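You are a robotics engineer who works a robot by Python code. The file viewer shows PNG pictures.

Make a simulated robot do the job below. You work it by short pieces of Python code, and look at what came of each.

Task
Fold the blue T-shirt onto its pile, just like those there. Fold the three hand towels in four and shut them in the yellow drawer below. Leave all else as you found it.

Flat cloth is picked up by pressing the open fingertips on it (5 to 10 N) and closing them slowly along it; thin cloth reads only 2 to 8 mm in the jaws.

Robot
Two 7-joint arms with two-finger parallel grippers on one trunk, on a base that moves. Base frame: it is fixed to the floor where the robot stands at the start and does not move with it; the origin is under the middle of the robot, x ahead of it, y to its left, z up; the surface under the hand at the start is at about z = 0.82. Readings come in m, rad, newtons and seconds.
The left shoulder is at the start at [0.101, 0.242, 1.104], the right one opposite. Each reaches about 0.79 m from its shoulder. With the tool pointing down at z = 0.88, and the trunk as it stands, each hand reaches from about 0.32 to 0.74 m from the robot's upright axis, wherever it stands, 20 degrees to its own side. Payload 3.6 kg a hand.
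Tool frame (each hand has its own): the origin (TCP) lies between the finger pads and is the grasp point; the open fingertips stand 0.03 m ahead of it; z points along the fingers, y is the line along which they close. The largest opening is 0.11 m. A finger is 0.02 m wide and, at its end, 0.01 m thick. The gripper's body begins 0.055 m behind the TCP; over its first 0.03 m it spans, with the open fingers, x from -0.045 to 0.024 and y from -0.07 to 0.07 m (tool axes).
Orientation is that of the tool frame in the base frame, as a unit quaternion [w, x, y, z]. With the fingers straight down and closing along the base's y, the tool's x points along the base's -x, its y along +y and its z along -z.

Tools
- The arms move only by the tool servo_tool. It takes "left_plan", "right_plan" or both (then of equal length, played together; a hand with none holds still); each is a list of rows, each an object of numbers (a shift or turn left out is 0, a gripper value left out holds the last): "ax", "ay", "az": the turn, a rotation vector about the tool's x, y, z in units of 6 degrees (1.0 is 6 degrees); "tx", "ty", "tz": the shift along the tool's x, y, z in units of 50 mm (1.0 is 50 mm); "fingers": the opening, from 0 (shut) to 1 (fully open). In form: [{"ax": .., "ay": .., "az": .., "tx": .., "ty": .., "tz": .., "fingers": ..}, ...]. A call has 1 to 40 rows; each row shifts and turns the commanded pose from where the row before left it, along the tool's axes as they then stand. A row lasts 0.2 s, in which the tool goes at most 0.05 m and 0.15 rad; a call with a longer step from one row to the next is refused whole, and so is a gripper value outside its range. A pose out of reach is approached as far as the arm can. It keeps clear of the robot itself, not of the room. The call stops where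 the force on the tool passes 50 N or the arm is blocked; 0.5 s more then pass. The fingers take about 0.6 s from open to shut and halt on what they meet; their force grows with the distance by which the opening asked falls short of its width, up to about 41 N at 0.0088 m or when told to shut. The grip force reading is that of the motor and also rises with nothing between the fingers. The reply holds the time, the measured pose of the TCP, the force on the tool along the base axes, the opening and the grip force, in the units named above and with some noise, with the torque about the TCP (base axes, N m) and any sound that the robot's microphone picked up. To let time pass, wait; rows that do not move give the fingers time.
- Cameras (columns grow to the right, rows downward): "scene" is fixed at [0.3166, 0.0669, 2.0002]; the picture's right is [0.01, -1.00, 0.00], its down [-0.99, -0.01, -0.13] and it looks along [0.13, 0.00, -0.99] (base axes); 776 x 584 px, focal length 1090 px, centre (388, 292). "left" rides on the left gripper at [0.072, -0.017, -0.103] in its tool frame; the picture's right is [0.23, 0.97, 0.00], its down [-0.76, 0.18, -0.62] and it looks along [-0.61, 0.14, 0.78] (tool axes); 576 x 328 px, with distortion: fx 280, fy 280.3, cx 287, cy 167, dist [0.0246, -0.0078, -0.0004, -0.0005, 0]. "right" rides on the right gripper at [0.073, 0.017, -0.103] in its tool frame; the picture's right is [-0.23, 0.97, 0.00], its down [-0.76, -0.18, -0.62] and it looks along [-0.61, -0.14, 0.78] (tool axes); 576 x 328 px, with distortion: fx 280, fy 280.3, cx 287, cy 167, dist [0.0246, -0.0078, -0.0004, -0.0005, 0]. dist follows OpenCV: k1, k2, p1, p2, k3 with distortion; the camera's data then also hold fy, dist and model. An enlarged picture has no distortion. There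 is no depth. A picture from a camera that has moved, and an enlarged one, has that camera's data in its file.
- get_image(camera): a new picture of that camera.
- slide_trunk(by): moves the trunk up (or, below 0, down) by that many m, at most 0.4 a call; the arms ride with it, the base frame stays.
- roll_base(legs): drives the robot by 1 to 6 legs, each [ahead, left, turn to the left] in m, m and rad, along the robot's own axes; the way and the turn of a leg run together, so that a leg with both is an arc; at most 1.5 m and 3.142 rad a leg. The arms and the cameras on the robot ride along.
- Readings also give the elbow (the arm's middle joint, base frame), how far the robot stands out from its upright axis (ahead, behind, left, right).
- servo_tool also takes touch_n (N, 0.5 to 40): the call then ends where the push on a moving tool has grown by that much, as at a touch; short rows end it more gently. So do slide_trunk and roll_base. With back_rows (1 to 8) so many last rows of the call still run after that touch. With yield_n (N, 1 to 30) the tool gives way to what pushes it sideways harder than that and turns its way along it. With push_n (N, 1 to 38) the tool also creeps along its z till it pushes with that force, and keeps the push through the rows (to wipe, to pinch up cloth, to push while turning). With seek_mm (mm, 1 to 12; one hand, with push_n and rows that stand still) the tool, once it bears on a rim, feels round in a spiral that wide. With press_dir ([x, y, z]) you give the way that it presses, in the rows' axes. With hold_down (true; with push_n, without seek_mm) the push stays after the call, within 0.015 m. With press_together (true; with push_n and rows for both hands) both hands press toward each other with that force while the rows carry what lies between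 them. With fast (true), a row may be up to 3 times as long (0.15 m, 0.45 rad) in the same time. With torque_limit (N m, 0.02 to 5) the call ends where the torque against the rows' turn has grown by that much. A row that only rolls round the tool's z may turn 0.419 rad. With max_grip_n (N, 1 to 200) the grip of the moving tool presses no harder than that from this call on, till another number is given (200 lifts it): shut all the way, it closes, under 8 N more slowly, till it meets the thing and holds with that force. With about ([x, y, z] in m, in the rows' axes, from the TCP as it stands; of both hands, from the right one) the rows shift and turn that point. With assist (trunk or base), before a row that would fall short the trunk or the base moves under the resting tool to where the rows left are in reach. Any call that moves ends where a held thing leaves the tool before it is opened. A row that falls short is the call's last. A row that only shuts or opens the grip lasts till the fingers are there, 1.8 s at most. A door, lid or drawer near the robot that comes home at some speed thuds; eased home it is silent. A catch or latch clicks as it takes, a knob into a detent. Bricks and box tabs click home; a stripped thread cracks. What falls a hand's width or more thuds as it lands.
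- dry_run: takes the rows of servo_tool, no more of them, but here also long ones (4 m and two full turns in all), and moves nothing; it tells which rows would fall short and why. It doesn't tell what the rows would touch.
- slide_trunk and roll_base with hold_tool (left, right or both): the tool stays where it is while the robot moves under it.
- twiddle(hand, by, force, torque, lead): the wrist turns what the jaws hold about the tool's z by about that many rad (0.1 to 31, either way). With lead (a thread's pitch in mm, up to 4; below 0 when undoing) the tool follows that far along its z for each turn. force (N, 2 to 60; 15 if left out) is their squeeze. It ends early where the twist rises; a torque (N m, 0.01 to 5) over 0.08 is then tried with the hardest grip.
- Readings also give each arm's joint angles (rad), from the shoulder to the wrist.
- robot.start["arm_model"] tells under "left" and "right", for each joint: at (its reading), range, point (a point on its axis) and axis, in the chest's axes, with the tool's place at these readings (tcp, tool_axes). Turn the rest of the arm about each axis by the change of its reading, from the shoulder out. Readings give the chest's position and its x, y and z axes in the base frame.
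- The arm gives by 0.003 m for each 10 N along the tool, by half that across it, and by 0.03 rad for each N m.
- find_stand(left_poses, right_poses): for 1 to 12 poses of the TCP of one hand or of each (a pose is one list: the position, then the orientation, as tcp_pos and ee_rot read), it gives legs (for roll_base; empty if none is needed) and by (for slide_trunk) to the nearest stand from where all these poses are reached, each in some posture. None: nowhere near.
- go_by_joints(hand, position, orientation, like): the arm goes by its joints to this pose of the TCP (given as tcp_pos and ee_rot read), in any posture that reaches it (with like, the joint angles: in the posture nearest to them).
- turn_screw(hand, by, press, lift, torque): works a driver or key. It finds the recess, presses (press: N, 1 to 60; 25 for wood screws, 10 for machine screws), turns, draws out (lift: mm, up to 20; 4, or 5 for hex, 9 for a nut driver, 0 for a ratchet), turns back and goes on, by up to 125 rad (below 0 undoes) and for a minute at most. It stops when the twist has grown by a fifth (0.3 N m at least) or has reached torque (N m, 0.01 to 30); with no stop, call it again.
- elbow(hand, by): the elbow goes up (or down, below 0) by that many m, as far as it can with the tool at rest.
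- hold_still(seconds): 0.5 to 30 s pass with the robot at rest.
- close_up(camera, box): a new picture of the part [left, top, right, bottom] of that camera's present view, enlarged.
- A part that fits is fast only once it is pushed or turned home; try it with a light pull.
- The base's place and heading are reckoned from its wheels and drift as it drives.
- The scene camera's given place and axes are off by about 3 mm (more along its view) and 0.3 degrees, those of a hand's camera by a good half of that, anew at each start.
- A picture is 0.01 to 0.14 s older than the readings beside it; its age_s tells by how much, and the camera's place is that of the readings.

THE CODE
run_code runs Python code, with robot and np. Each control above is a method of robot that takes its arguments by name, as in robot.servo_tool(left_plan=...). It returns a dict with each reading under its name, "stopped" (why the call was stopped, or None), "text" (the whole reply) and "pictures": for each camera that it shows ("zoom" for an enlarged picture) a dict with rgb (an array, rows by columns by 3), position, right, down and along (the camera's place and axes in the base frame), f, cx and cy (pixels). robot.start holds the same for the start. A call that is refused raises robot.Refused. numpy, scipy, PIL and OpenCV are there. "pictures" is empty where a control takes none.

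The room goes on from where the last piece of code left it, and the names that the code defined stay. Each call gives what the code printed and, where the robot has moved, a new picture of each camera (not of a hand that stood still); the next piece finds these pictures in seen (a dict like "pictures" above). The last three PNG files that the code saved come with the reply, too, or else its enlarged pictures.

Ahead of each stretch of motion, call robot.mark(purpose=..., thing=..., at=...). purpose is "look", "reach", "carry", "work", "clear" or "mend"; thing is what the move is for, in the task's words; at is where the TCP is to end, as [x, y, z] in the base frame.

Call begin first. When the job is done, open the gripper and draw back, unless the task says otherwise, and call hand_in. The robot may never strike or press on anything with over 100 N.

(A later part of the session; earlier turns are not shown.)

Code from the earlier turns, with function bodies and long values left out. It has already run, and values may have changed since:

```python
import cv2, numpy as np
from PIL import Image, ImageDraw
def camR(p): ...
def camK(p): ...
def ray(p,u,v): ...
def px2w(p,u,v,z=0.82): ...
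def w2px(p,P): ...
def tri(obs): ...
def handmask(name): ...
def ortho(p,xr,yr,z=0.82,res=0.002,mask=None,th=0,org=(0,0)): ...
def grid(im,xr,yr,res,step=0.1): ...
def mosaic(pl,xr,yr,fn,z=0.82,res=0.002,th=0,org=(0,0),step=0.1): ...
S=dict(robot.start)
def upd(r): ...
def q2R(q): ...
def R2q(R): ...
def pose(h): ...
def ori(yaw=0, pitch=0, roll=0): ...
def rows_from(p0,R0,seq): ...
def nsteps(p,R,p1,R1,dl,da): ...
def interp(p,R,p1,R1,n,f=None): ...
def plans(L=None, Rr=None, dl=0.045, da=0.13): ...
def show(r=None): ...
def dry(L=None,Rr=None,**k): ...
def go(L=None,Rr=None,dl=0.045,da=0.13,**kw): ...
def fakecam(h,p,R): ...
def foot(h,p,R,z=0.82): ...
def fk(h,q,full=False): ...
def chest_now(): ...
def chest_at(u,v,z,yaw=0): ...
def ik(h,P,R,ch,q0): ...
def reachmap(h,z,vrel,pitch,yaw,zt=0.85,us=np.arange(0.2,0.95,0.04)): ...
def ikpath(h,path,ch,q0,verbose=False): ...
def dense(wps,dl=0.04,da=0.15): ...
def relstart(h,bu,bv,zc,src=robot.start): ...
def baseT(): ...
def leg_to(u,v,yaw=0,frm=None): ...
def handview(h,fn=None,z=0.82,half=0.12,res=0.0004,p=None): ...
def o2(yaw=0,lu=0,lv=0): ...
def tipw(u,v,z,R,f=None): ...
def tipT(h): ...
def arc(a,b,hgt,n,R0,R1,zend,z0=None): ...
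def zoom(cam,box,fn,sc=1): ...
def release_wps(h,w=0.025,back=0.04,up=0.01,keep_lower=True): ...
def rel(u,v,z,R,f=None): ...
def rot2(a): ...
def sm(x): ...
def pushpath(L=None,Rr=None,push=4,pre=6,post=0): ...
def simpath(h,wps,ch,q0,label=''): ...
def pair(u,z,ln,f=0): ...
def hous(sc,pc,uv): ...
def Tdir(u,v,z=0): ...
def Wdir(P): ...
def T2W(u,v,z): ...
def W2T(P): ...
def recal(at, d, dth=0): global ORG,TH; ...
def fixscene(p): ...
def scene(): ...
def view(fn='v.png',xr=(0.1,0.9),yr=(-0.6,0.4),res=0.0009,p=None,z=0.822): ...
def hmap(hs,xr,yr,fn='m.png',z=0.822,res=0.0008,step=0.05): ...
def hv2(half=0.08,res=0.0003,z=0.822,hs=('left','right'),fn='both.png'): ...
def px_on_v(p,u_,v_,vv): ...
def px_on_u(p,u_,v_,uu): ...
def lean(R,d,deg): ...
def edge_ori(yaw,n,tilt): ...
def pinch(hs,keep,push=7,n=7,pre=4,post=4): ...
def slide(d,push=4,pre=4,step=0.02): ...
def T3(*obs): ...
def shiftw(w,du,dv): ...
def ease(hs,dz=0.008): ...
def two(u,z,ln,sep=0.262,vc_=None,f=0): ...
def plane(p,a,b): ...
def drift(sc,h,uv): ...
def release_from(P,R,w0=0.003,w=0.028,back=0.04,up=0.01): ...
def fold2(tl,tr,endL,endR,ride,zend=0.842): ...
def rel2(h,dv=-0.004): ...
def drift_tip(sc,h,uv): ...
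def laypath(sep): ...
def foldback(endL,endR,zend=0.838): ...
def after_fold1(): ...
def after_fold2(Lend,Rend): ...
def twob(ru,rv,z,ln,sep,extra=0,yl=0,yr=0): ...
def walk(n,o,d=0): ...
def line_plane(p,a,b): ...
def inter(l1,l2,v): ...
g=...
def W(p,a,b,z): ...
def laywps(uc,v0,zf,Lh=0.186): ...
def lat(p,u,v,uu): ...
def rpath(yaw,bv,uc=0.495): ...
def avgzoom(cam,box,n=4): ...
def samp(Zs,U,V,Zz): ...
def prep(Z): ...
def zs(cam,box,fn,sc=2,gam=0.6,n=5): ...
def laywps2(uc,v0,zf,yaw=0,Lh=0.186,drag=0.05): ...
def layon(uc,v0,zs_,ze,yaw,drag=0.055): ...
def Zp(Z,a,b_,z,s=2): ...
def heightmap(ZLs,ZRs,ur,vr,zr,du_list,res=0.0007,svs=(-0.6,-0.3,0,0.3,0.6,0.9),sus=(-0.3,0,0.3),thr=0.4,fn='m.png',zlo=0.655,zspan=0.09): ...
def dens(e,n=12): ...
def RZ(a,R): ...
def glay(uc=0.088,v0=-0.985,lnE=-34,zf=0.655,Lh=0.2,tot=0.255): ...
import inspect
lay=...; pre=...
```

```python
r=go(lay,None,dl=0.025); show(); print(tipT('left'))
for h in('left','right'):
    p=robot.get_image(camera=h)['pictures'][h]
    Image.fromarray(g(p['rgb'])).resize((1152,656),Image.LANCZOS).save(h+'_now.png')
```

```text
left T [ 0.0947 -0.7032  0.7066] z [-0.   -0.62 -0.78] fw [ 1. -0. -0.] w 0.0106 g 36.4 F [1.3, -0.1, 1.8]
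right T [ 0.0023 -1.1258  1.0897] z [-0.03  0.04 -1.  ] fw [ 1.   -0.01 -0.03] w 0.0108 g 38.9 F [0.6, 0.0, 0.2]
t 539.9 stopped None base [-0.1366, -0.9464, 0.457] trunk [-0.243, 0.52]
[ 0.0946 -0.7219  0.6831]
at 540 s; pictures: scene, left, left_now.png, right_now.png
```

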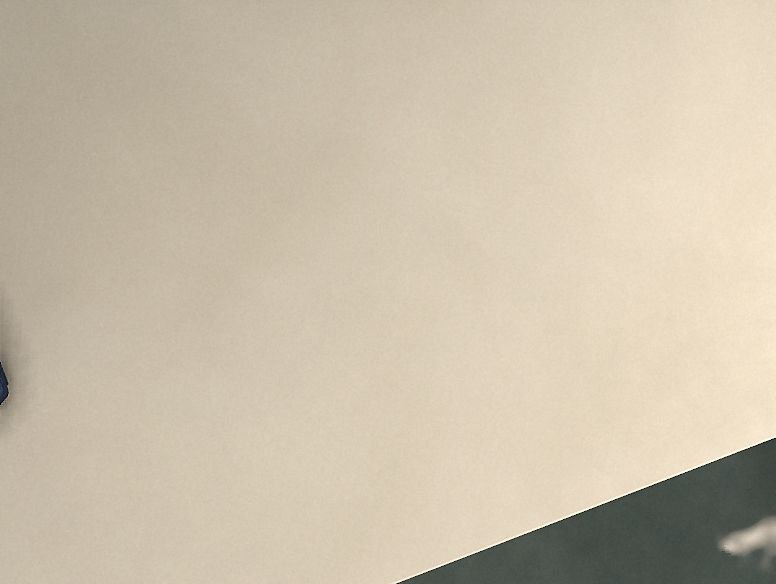

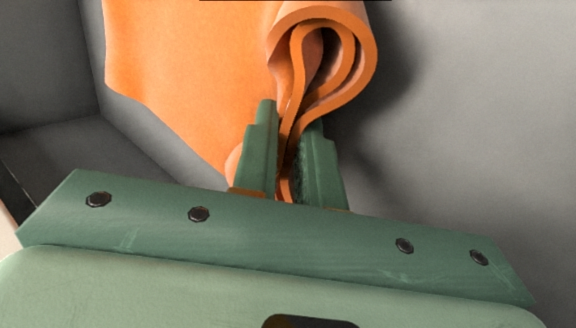

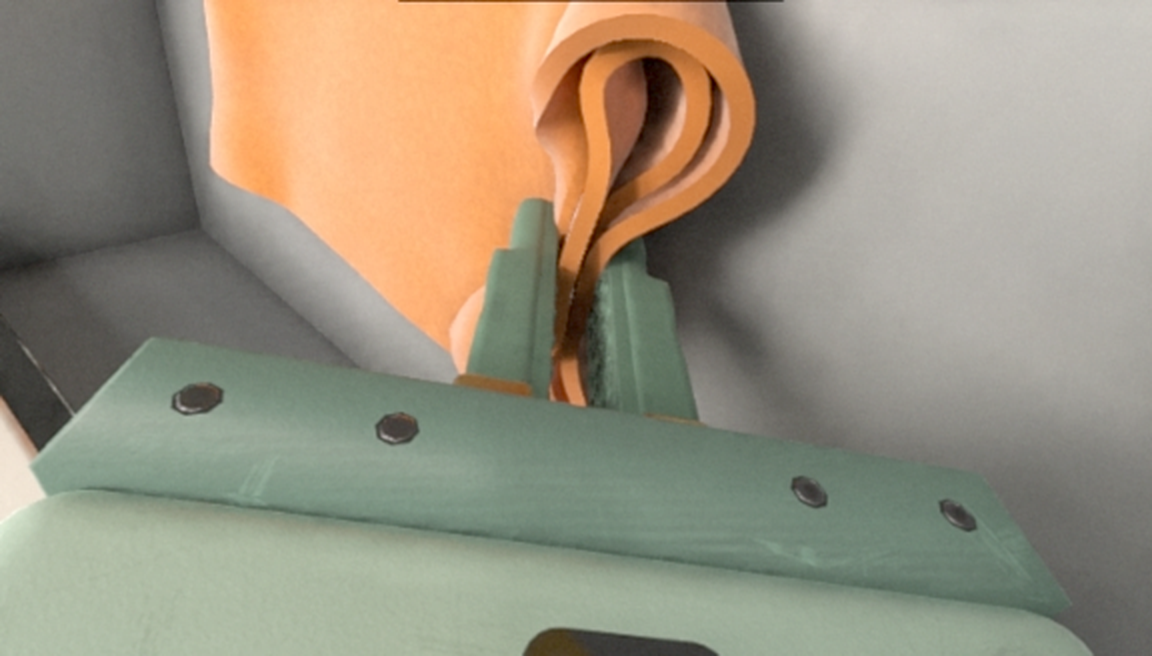

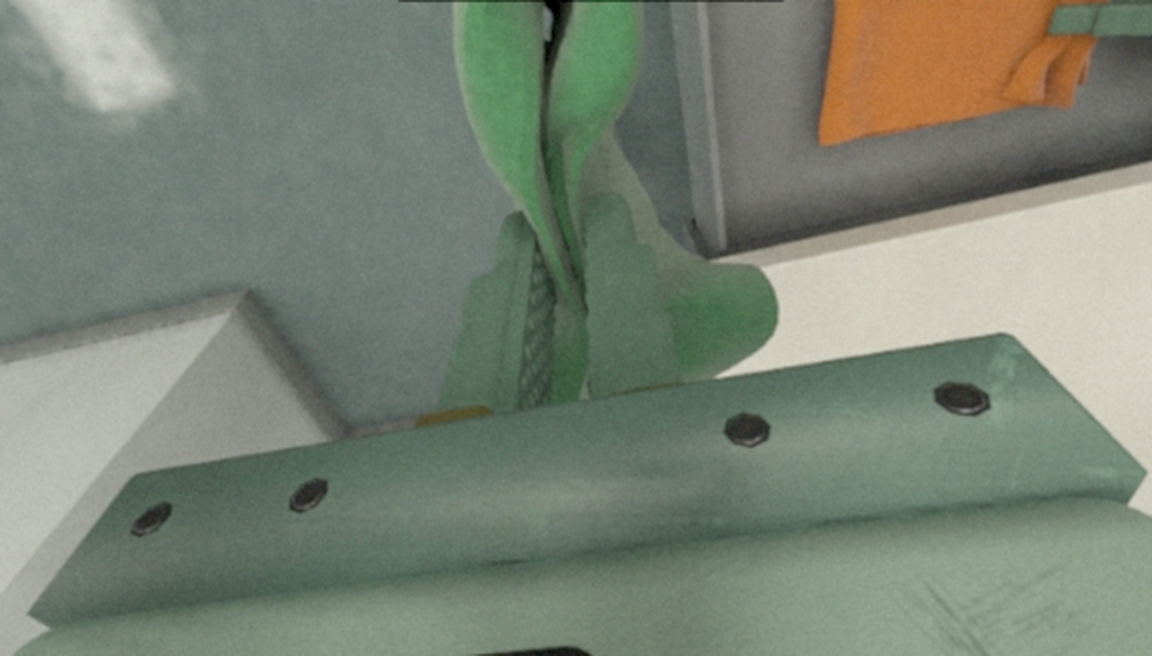

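```python
P,R=pose('left'); t=tipT('left')
rel=release_from(P,R,w0=S['left_width'],w=0.036,back=0.034,up=0.01)
rise=[tipw(t[0]-0.003,t[1]+0.026,0.76,o2(0,0,-28)),tipw(t[0]-0.015,t[1]+0.01,0.84,o2(0,0,-14)),tipw(0.07,-0.76,0.93,o2(0,0,-4))]
d=dry(rel+rise,None,dl=0.03)
if 'every row' in d['text']:
    robot.mark(purpose='clear',thing='orange hand towel',at=[float(x) for x in rise[-1][0]])
    r=go(rel+rise,None,dl=0.03); show()
    for h in('left','right'):
        p=robot.get_image(camera=h)['pictures'][h]
        Image.fromarray(g(p['rgb'])).resize((1152,656),Image.LANCZOS).save(h+'_now.png')
```

```text
14 rows: every row is in reach
left T [ 0.0708 -0.7594  0.9596] z [-0.   -0.07 -1.  ] fw [ 1. -0. -0.] w 0.0366 g 0.0 F [0.2, 0.6, -0.2]
right T [ 0.0023 -1.1255  1.0896] z [-0.03  0.04 -1.  ] fw [ 1.   -0.01 -0.03] w 0.0108 g 38.9 F [0.3, 0.0, 0.8]
t 543.4 stopped None base [-0.1366, -0.9464, 0.457] trunk [-0.243, 0.52]
at 544 s; pictures: scene, left, left_now.png, right_now.png
```

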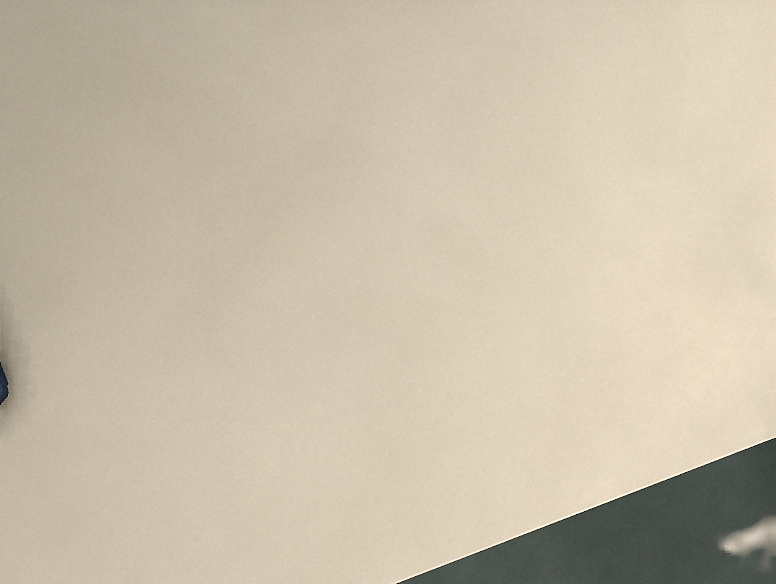

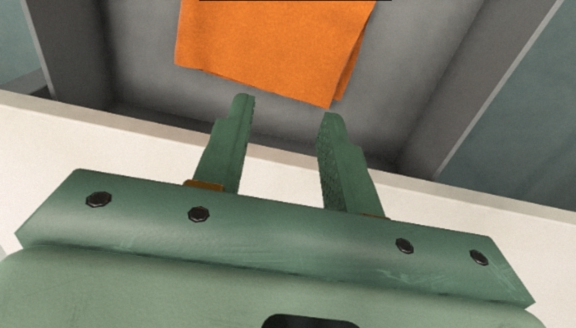

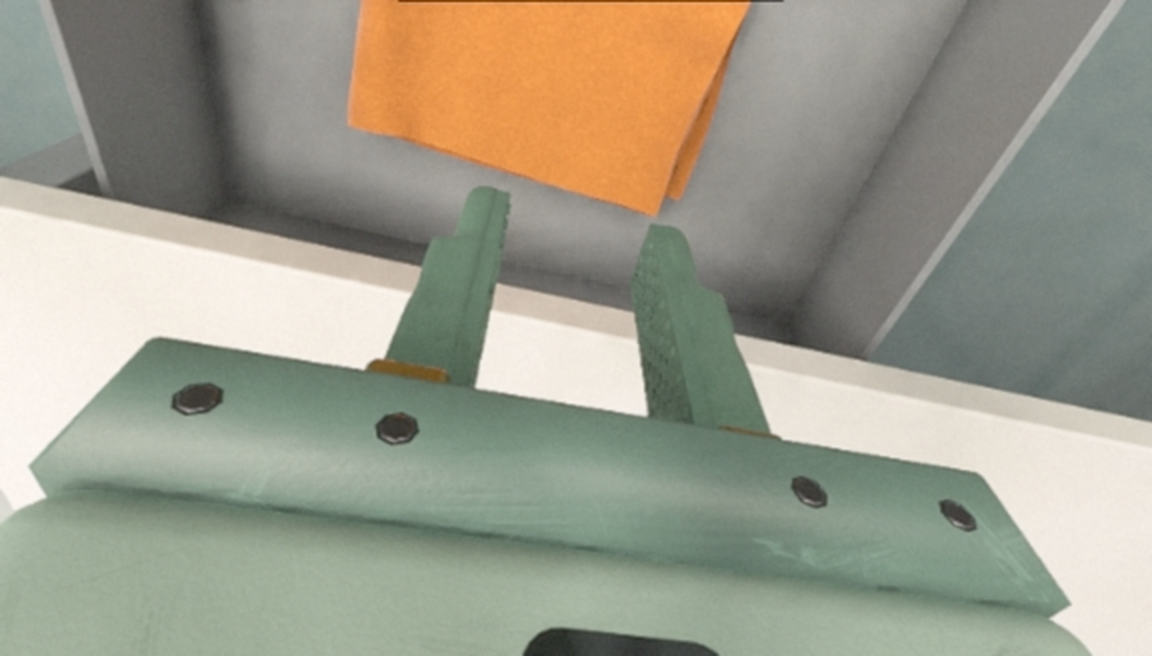

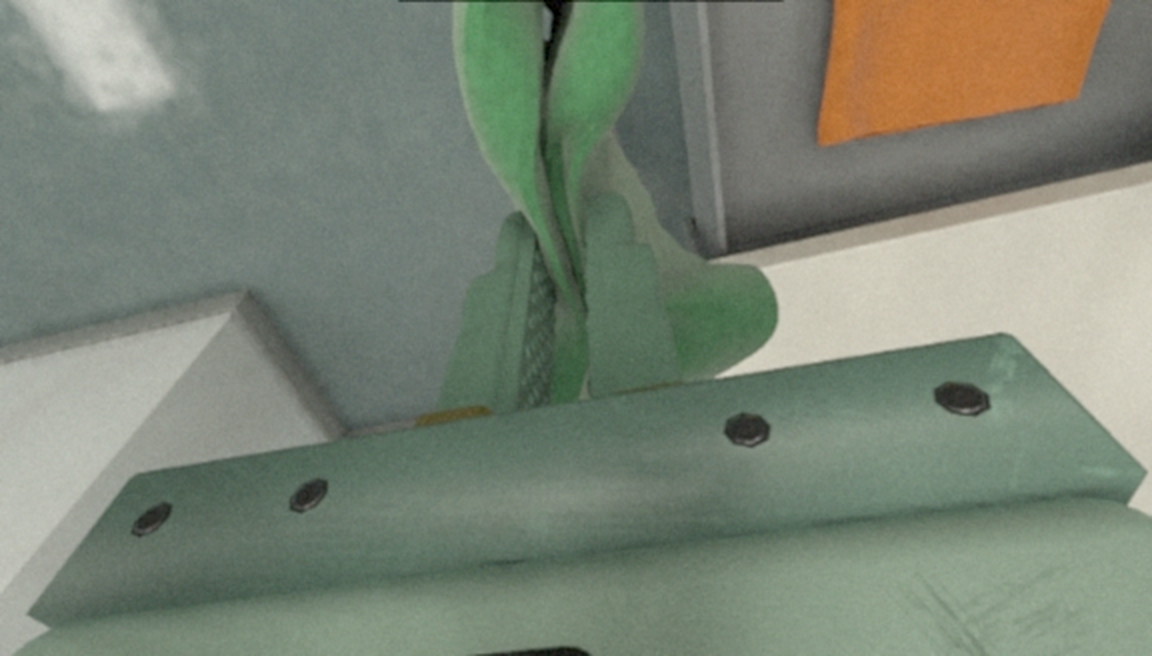

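```python
Z=zs('left',[250,0,400,130],'a.png',sc=1.6,gam=0.7)
pl=hmap(['left','right'],(-0.1,0.26),(-1.05,-0.55),'m.png',z=0.672,res=0.0006)
```

```text
at 544 s; pictures: a.png, m.png
```

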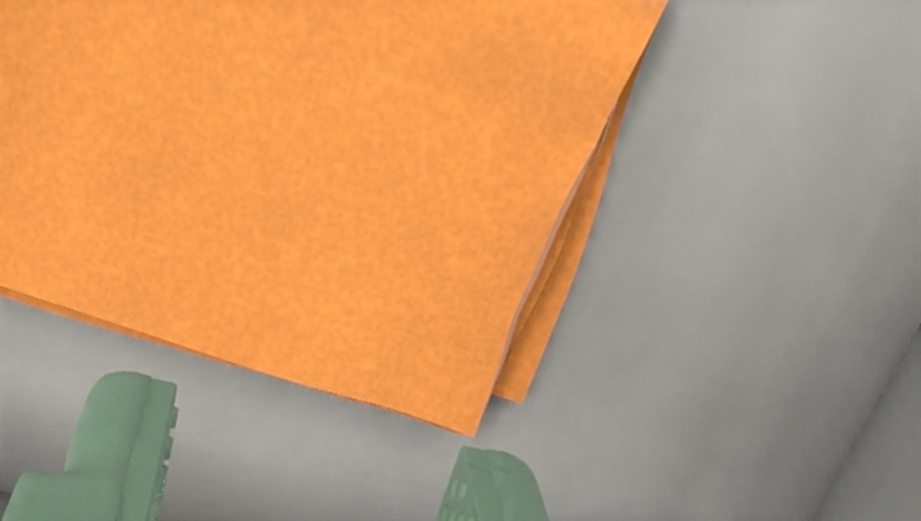

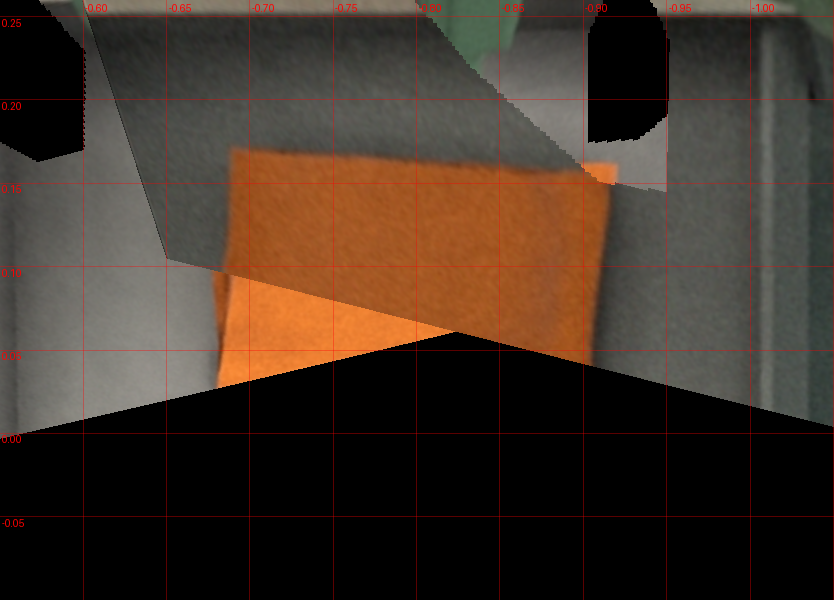

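```python
print(S['stands out'], S['chest position'], S['trunk travel left (down, up)'])
for n,v in list(globals().items()):
    if n.startswith('_') or callable(v) or inspect.ismodule(v): continue
    try:
        a=np.array(v,dtype=float)
        if a.size<=4: print(n,np.round(a,3).tolist(),end=' | ')
    except Exception: pass
print()
```

```text
[0.61, 0.3, 0.37, 0.56] [-0.0703, -0.9118, 1.1292] [-0.243, 0.52]
s 2.4 | k 0.4 | v -0.74 | u -0.055 | LOG [] | TH 0.443 | P [0.339, -0.586, 0.707] | z 0.7 | pitch 30.0 | uv [297.0, 62.0] | bu -0.475 | bv -0.7 | zc 1.22 | x [0.79, 0.62] | lg [0.017, -0.192, 0.362] | ZT 0.822 | tl [0.405, -0.5, 0.828] | tr [0.226, -0.495, 0.826] | pt 14.3 | nL [0.881, -0.472] | nR [0.999, 0.052] | cR [0.598, -0.428] | cL [0.685, 0.067] | cL2 [0.679, 0.07] | b [-0.493, -0.812, 0.841] | ln 55.0 | C0 [0.356, -0.328] | C1 [0.296, -0.268] | ANG -92.3 | pL [0.276, -0.243] | N 22.0 | i 7.0 | t [0.095, -0.722, 0.683] | yaw -90.0 | P0r [0.139, -0.47, 1.048] | res 0.0 | dvec [0.179, -0.051, -0.035] | dev 0.17 | f 0.418 | ok 1.0 | mid [0.681, 0.469, 1.216] | half [-0.007, 0.109] | uu 0.199 | TH0 0.363 | ORG [-0.048, 0.008] | sg -1.0 | y 90.0 | B 0.094 | nA [0.82, 0.57] | nB [1.0, 0.0] | cA2 [0.483, -0.522] | vc -0.39 | n1 [0.741, -0.671] | d1 [0.019, -0.001] | n2 [-0.304, -0.953] | d2 [-0.001, -0.001] | vv -0.8 | a1 [0.286, -0.264] | a2 [0.445, -0.383] | dn [0.672, -0.004, 0.741] | c1 [0.534, -0.999] | c2 [0.341, -1.101] | c1b [0.405, -0.542] | c2b [0.526, -0.745] | sh [0.007, -0.0, 0.0] | shl [0.001, -0.003, 0.0] | PL [0.259, -0.117, 0.865] | PR [0.36, -0.361, 0.865] | endL [0.408, -0.267] | endR [0.229, -0.258] | cz 1.128 | zt [0.783, 0.38, -0.493] | G [0.419, -0.653, 0.715] | HOPEN [-0.243, -0.799, 0.713] | v1 -0.91 | v2 -1.03 | ui -0.17 | Pr [0.478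, -1.062, 1.01] | Pt [0.413, -0.814, 0.99] | du 0.008 | sc_ 0.125 | sv 0.4 | su 0.2 | z0 0.73 | f2 0.591 | D [-0.005, -0.066, 0.0] | f3 0.418 | lnE -26.0 | f4 0.636 | f5 0.618 | v0 -0.96 | 
at 544 s; pictures: none, as the robot has not moved
```

```python
b=baseT()
Rr=[tipw(b[0]+0.53,b[1]-0.23,1.09,o2(40,3,0),0),tipw(b[0]+0.60,b[1]-0.09,1.12,o2(90,10,0),0)]
L=[tipw(b[0]+0.55,b[1]+0.17,0.96,o2(-40,0,0),0.38),tipw(b[0]+0.52,b[1]+0.27,0.99,o2(-90,0,0),0.38)]
d=dry(L,Rr,dl=0.04)
if 'every row' in d['text']:
    robot.mark(purpose='mend',thing='green hand towel',at=[float(x) for x in T2W(0.26,-0.13,0.87)])
    r=go(L,Rr,dl=0.04); show()
    for h in('left',):
        p=robot.get_image(camera=h)['pictures'][h]
        Image.fromarray(g(p['rgb'])).resize((1152,656),Image.LANCZOS).save(h+'_now.png')
```

```text
13 rows: every row is in reach
left T [ 0.03   -0.5543  1.0193] z [ 0. -0. -1.] fw [ 0. -1.  0.] w 0.0414 g 0.1 F [0.5, 0.4, -0.3]
right T [ 0.1056 -0.9145  1.149 ] z [ 0.17 -0.   -0.99] fw [ 0.01  1.   -0.  ] w 0.0101 g 36.4 F [0.4, -0.1, 0.3]
t 548.3 stopped None base [-0.1366, -0.9464, 0.457] trunk [-0.243, 0.52]
at 549 s; pictures: scene, right, left, left_now.png
```

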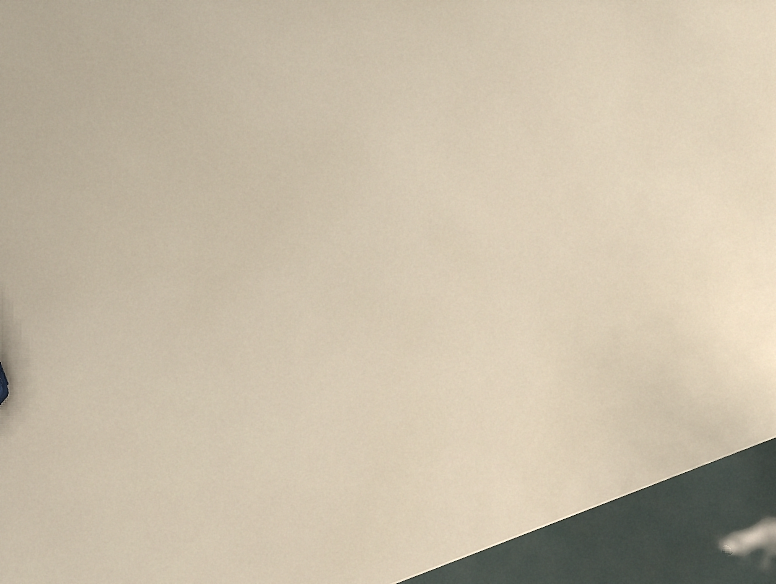

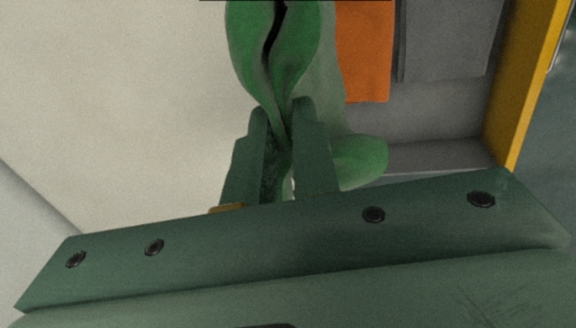

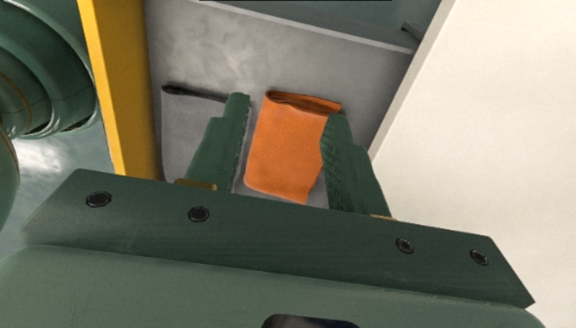

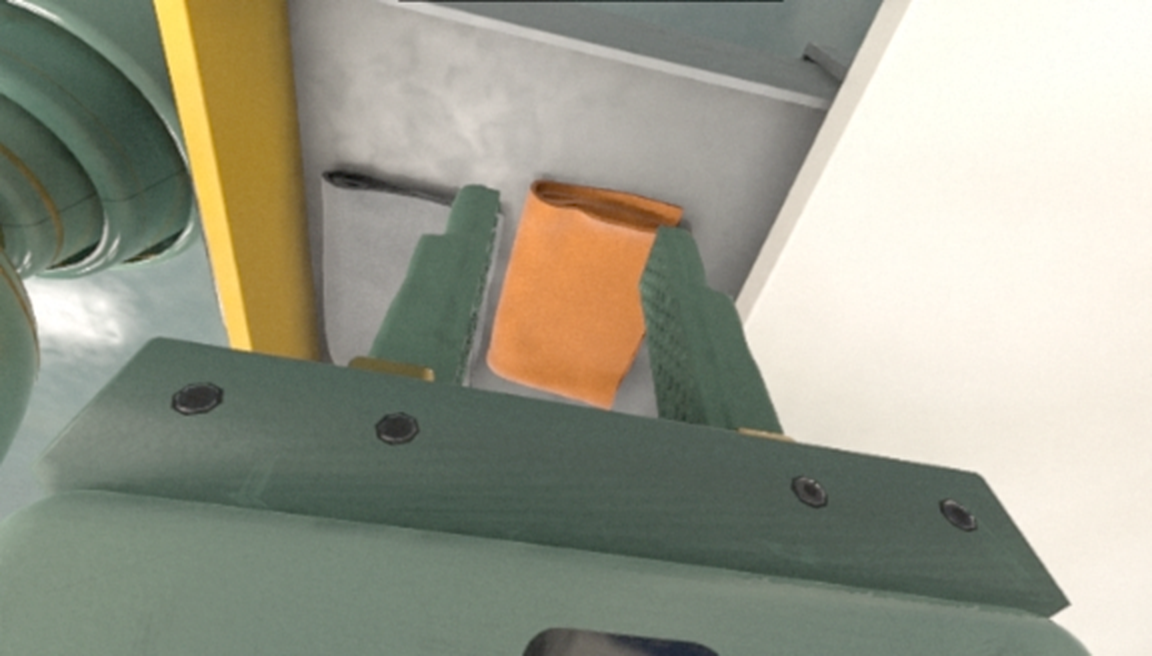

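```python
Z=zs('left',[240,75,360,143],'a.png',sc=2,gam=0.8)
Z2=zs('left',[145,70,265,138],'b.png',sc=2,gam=0.6)
Z3=zs('right',[320,0,500,110],'c.png',sc=2,gam=0.6)
```

```text
at 550 s; pictures: a.png, b.png, c.png
```

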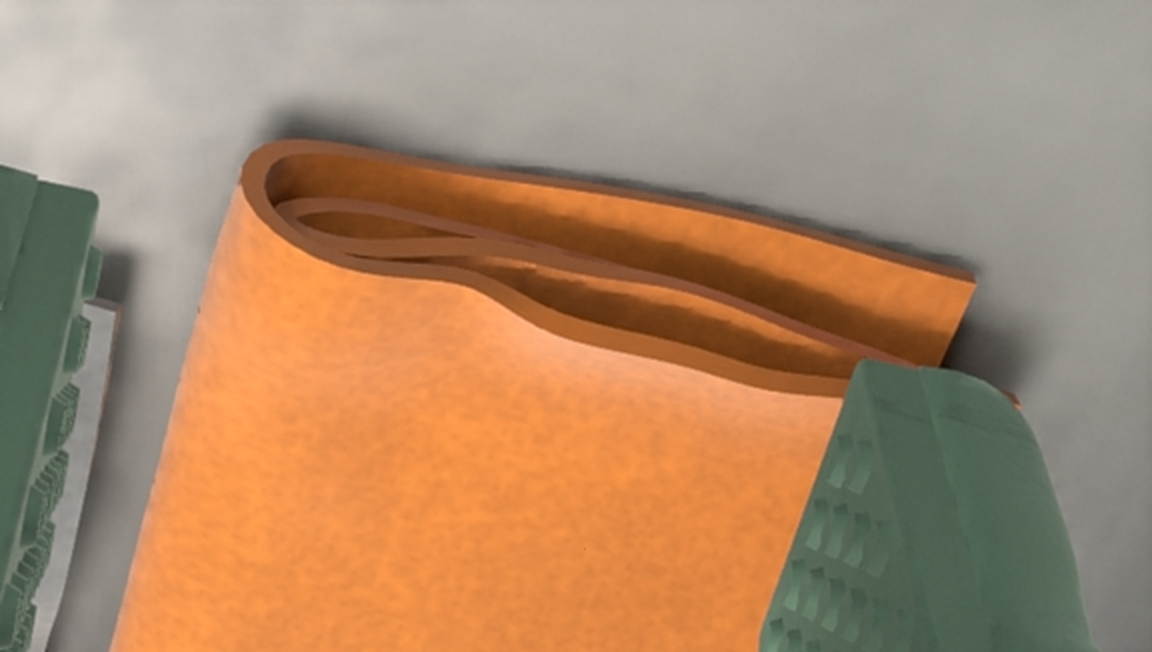

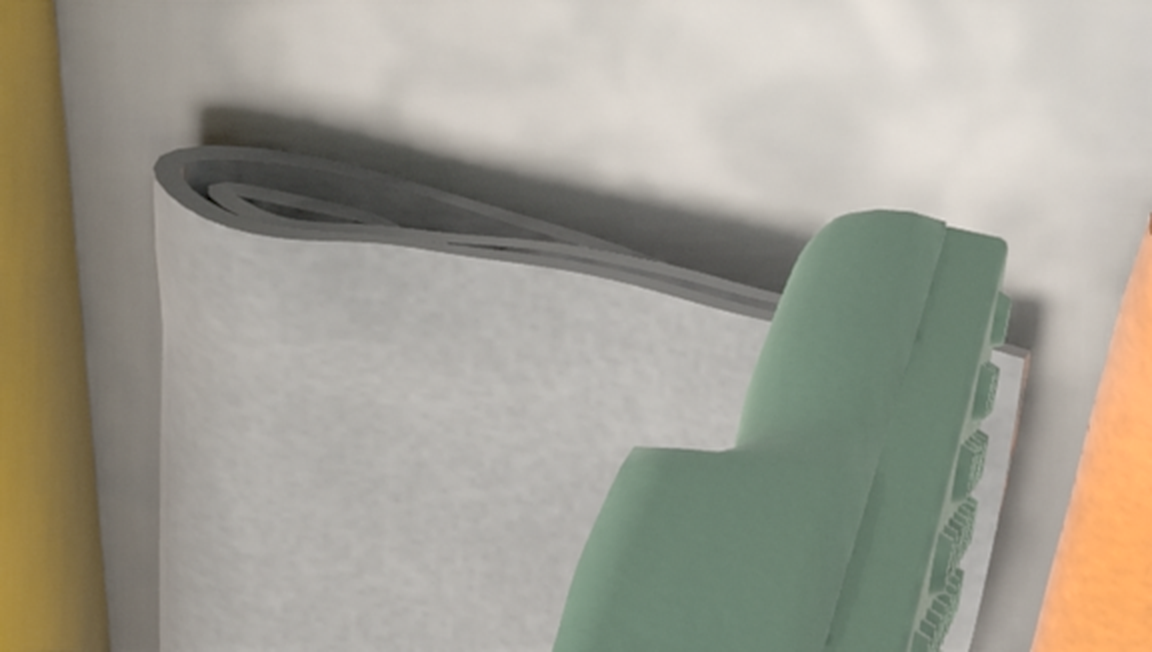

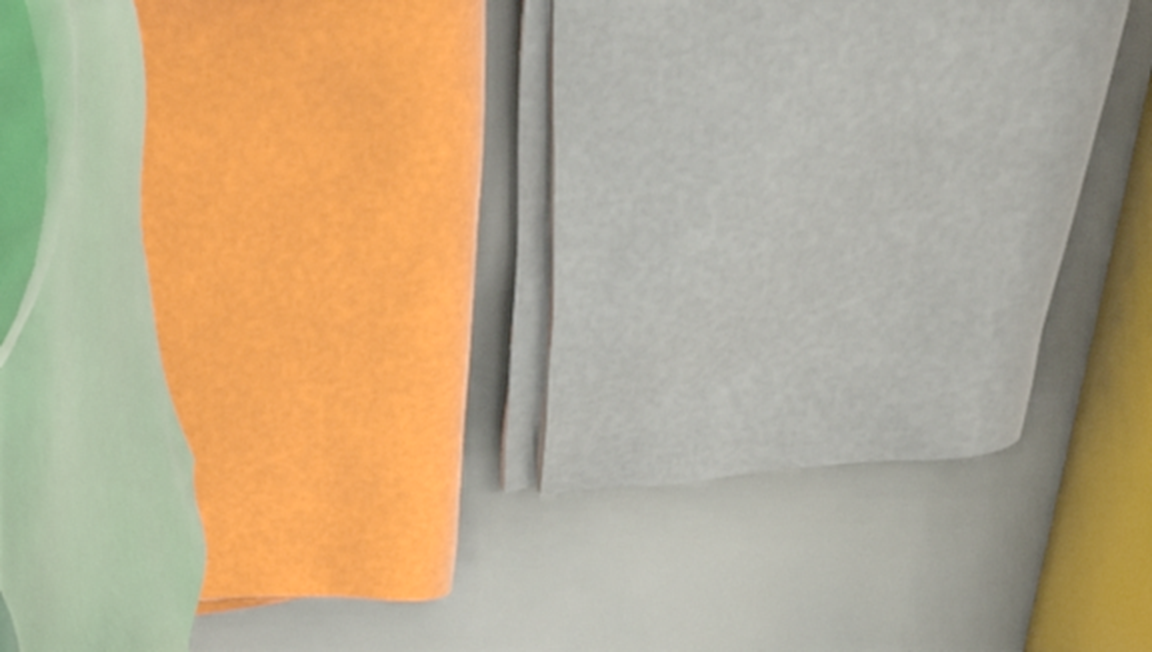

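```python
print(S['left_elbow'],S['right_elbow'])
l1=leg_to(-0.49,-0.30,0.4); l2=leg_to(-0.13,-0.05,0,frm=(-0.49,-0.30,0.4))
r=upd(robot.roll_base(legs=[l1,l2])); show(); print(baseT(),tipT('left'),tipT('right'))
p=view('v.png',xr=(0.1,0.85),yr=(-0.5,0.4))
```

```text
[-0.058, -0.3931, 1.171] [0.3431, -1.0399, 1.214]
left T [0.3986 0.2068 1.0192] z [ 0. -0. -1.] fw [-0.01 -1.    0.  ] w 0.0414 g 0.1 F [0.2, 0.4, -0.2]
right T [ 0.4682 -0.1546  1.1493] z [ 0.17 -0.   -0.99] fw [0.02 1.   0.  ] w 0.0101 g 36.3 F [0.6, -0.3, 0.0]
t 559.0 stopped None base [-0.1356, -0.0937, 0.446] trunk [-0.242, 0.521]
[-0.1228 -0.0545  0.1539] [0.3986 0.2067 0.9892] [ 0.4733 -0.1547  1.1197]
at 559 s; pictures: scene, right, left, v.png
```

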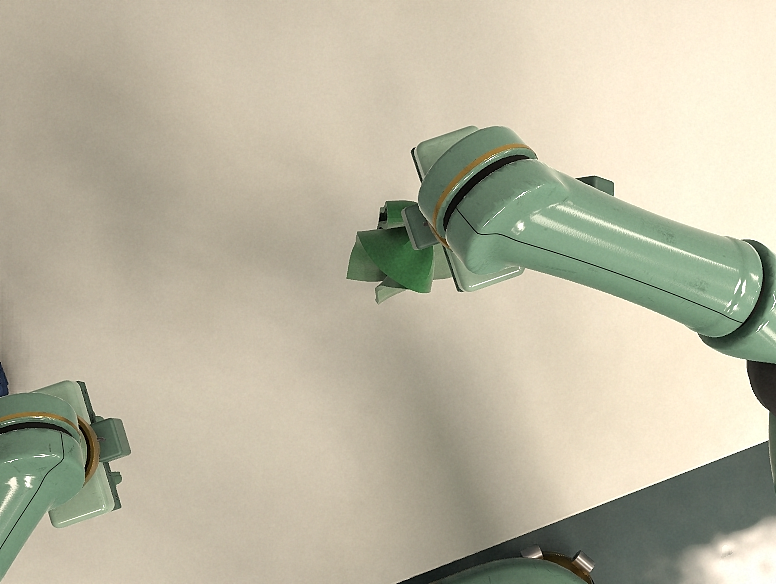

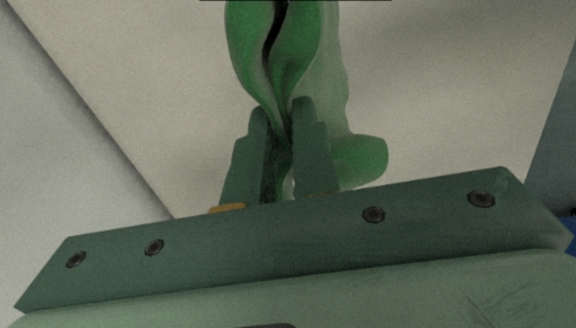

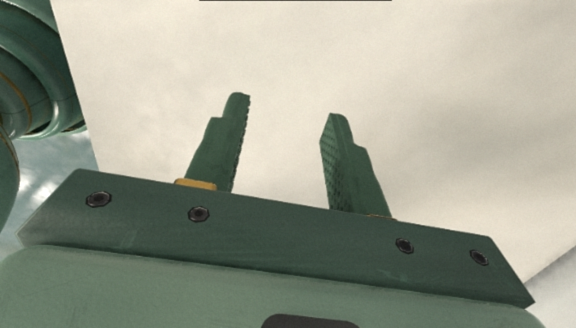

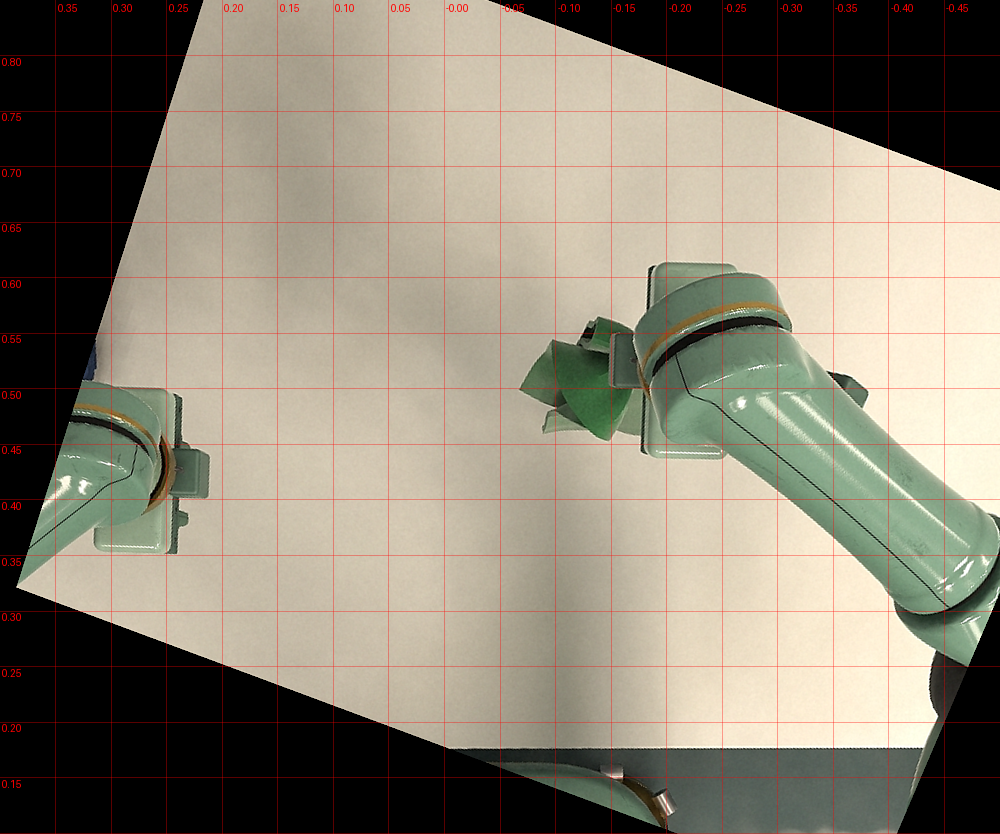

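```python
Z=zs('scene',[320,170,480,330],'a.png',sc=1.4,gam=0.8)
pl=hmap(['left'],(0.1,0.5),(-0.3,0.3),'m.png',z=0.8205,res=0.0008)
```

```text
at 561 s; pictures: a.png, m.png
```

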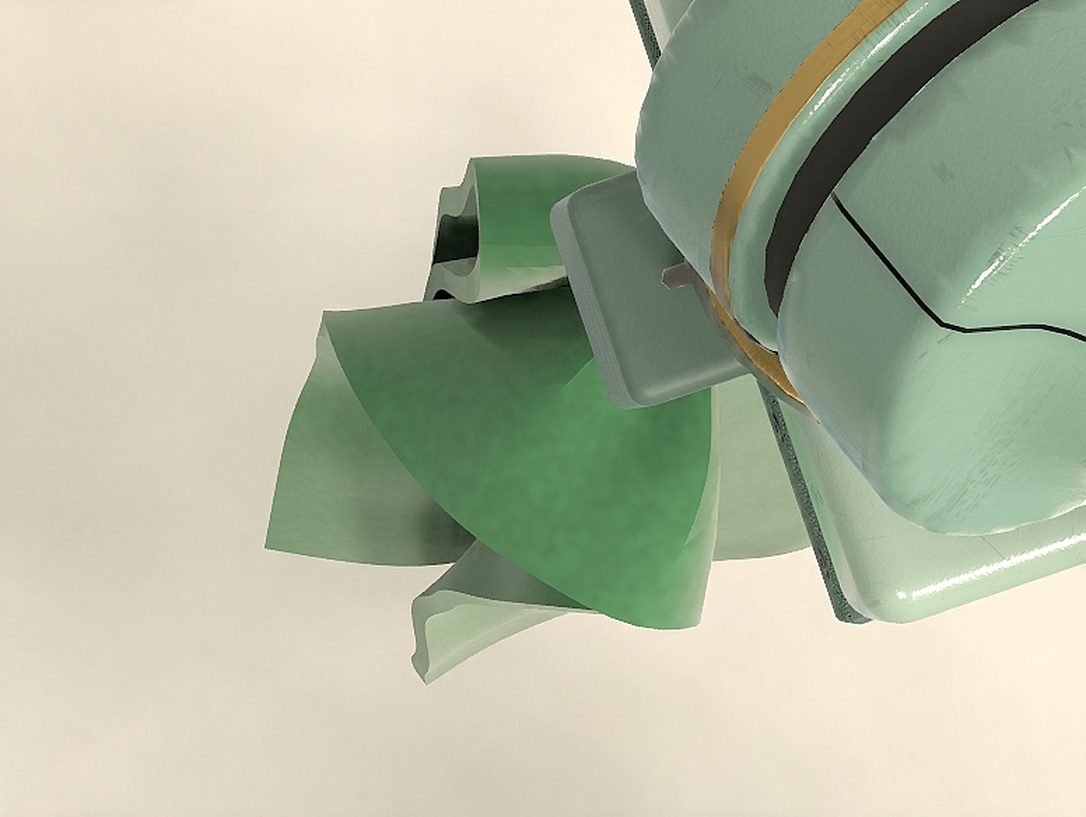

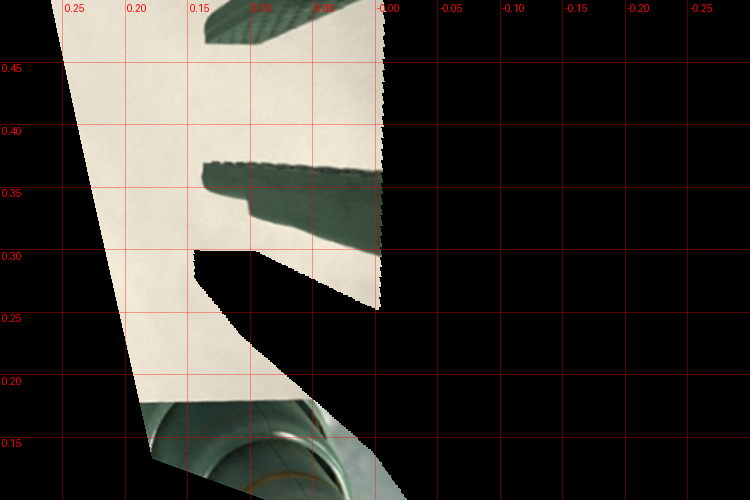

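```python
vq=-0.14
for u0,le in[(0.56,36),(0.58,34),(0.58,28)]:
    st=[(0.0,0.285,14),(0.0,0.25,14),(0.035,0.225,17),(0.075,0.195,21),(0.125,0.15,26),(0.18,0.098,le-5),(0.228,0.055,le-2),(0.256,0.032,le),(0.268,0.022,le)]
    Rr=[tipw(u0-x,vq,0.8205+h,o2(90,ln),0) for x,h,ln in st]
    d=dry(None,Rr,dl=0.03)
    if 'every row' in d['text']: print(u0,le); break
if 'every row' in d['text']:
    r=go(None,Rr,dl=0.03); show(); print(tipT('right'))
    p=view('v.png',xr=(0.15,0.7),yr=(-0.4,0.2),res=0.0006)
```

```text
21 rows: every row is in reach
0.56 36
left T [0.3984 0.2064 1.0193] z [ 0. -0. -1.] fw [-0.01 -1.    0.  ] w 0.0414 g 0.0 F [0.2, 0.2, -0.2]
right T [ 0.2751 -0.1403  0.8667] z [ 0.58 -0.   -0.81] fw [-0.  1. -0.] w 0.0101 g 36.1 F [0.7, 0.3, 1.2]
t 565.3 stopped None base [-0.1357, -0.0938, 0.446] trunk [-0.242, 0.521]
[ 0.2926 -0.1403  0.8423]
at 565 s; pictures: scene, right, v.png
```

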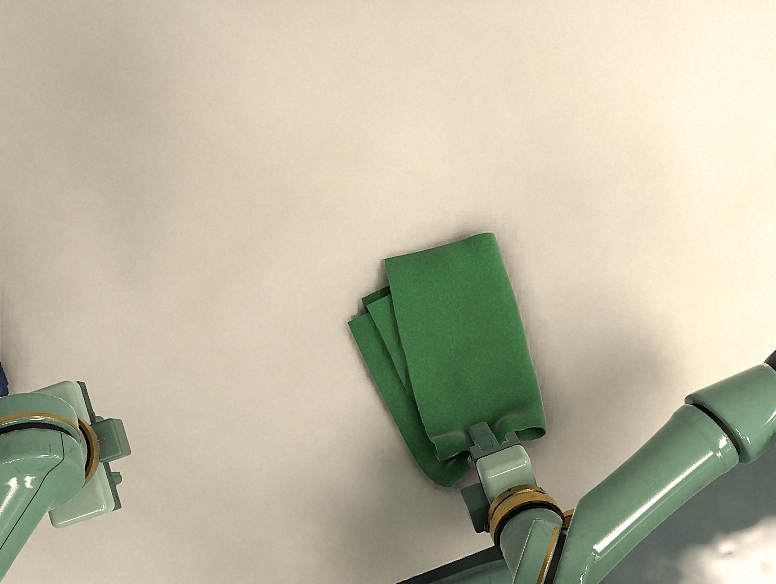

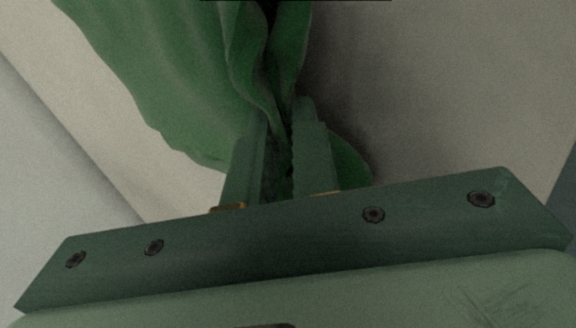

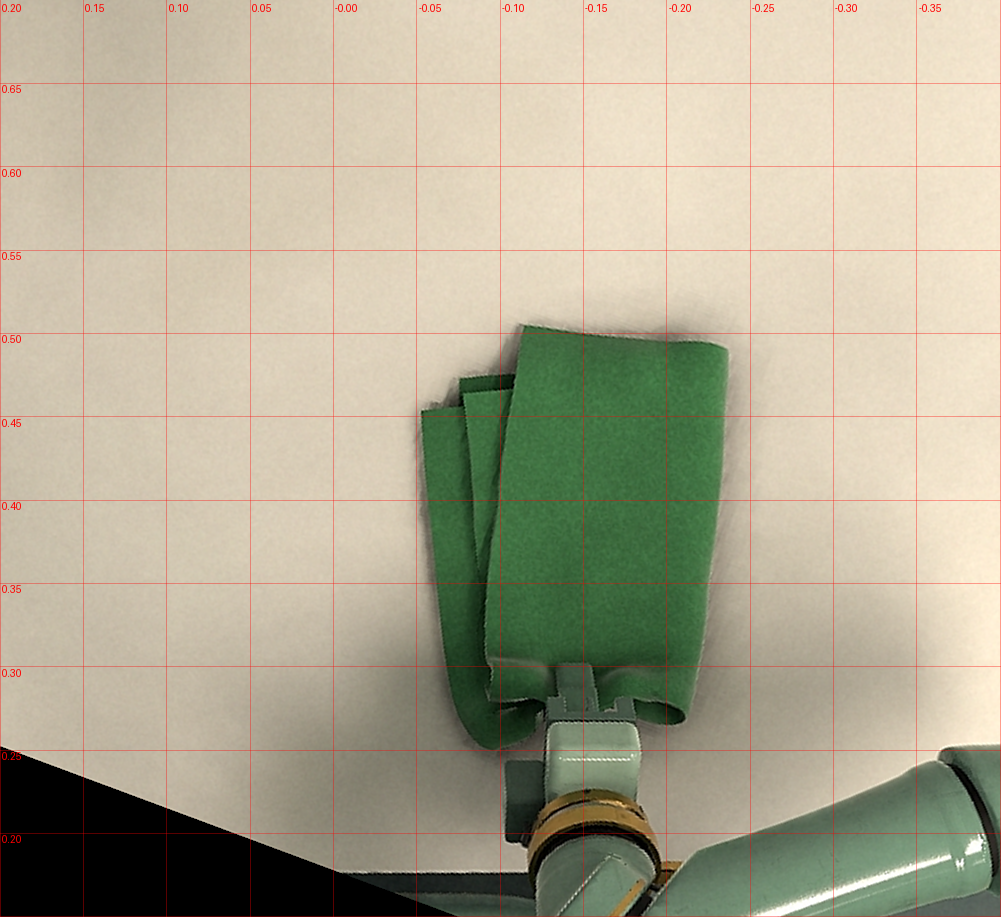

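```python
Z=zs('scene',[335,240,435,345],'a.png',sc=1.6,gam=0.6)
Z2=zs('scene',[395,390,555,500],'b.png',sc=1.4,gam=0.6)
```

```text
at 565 s; pictures: a.png, b.png
```

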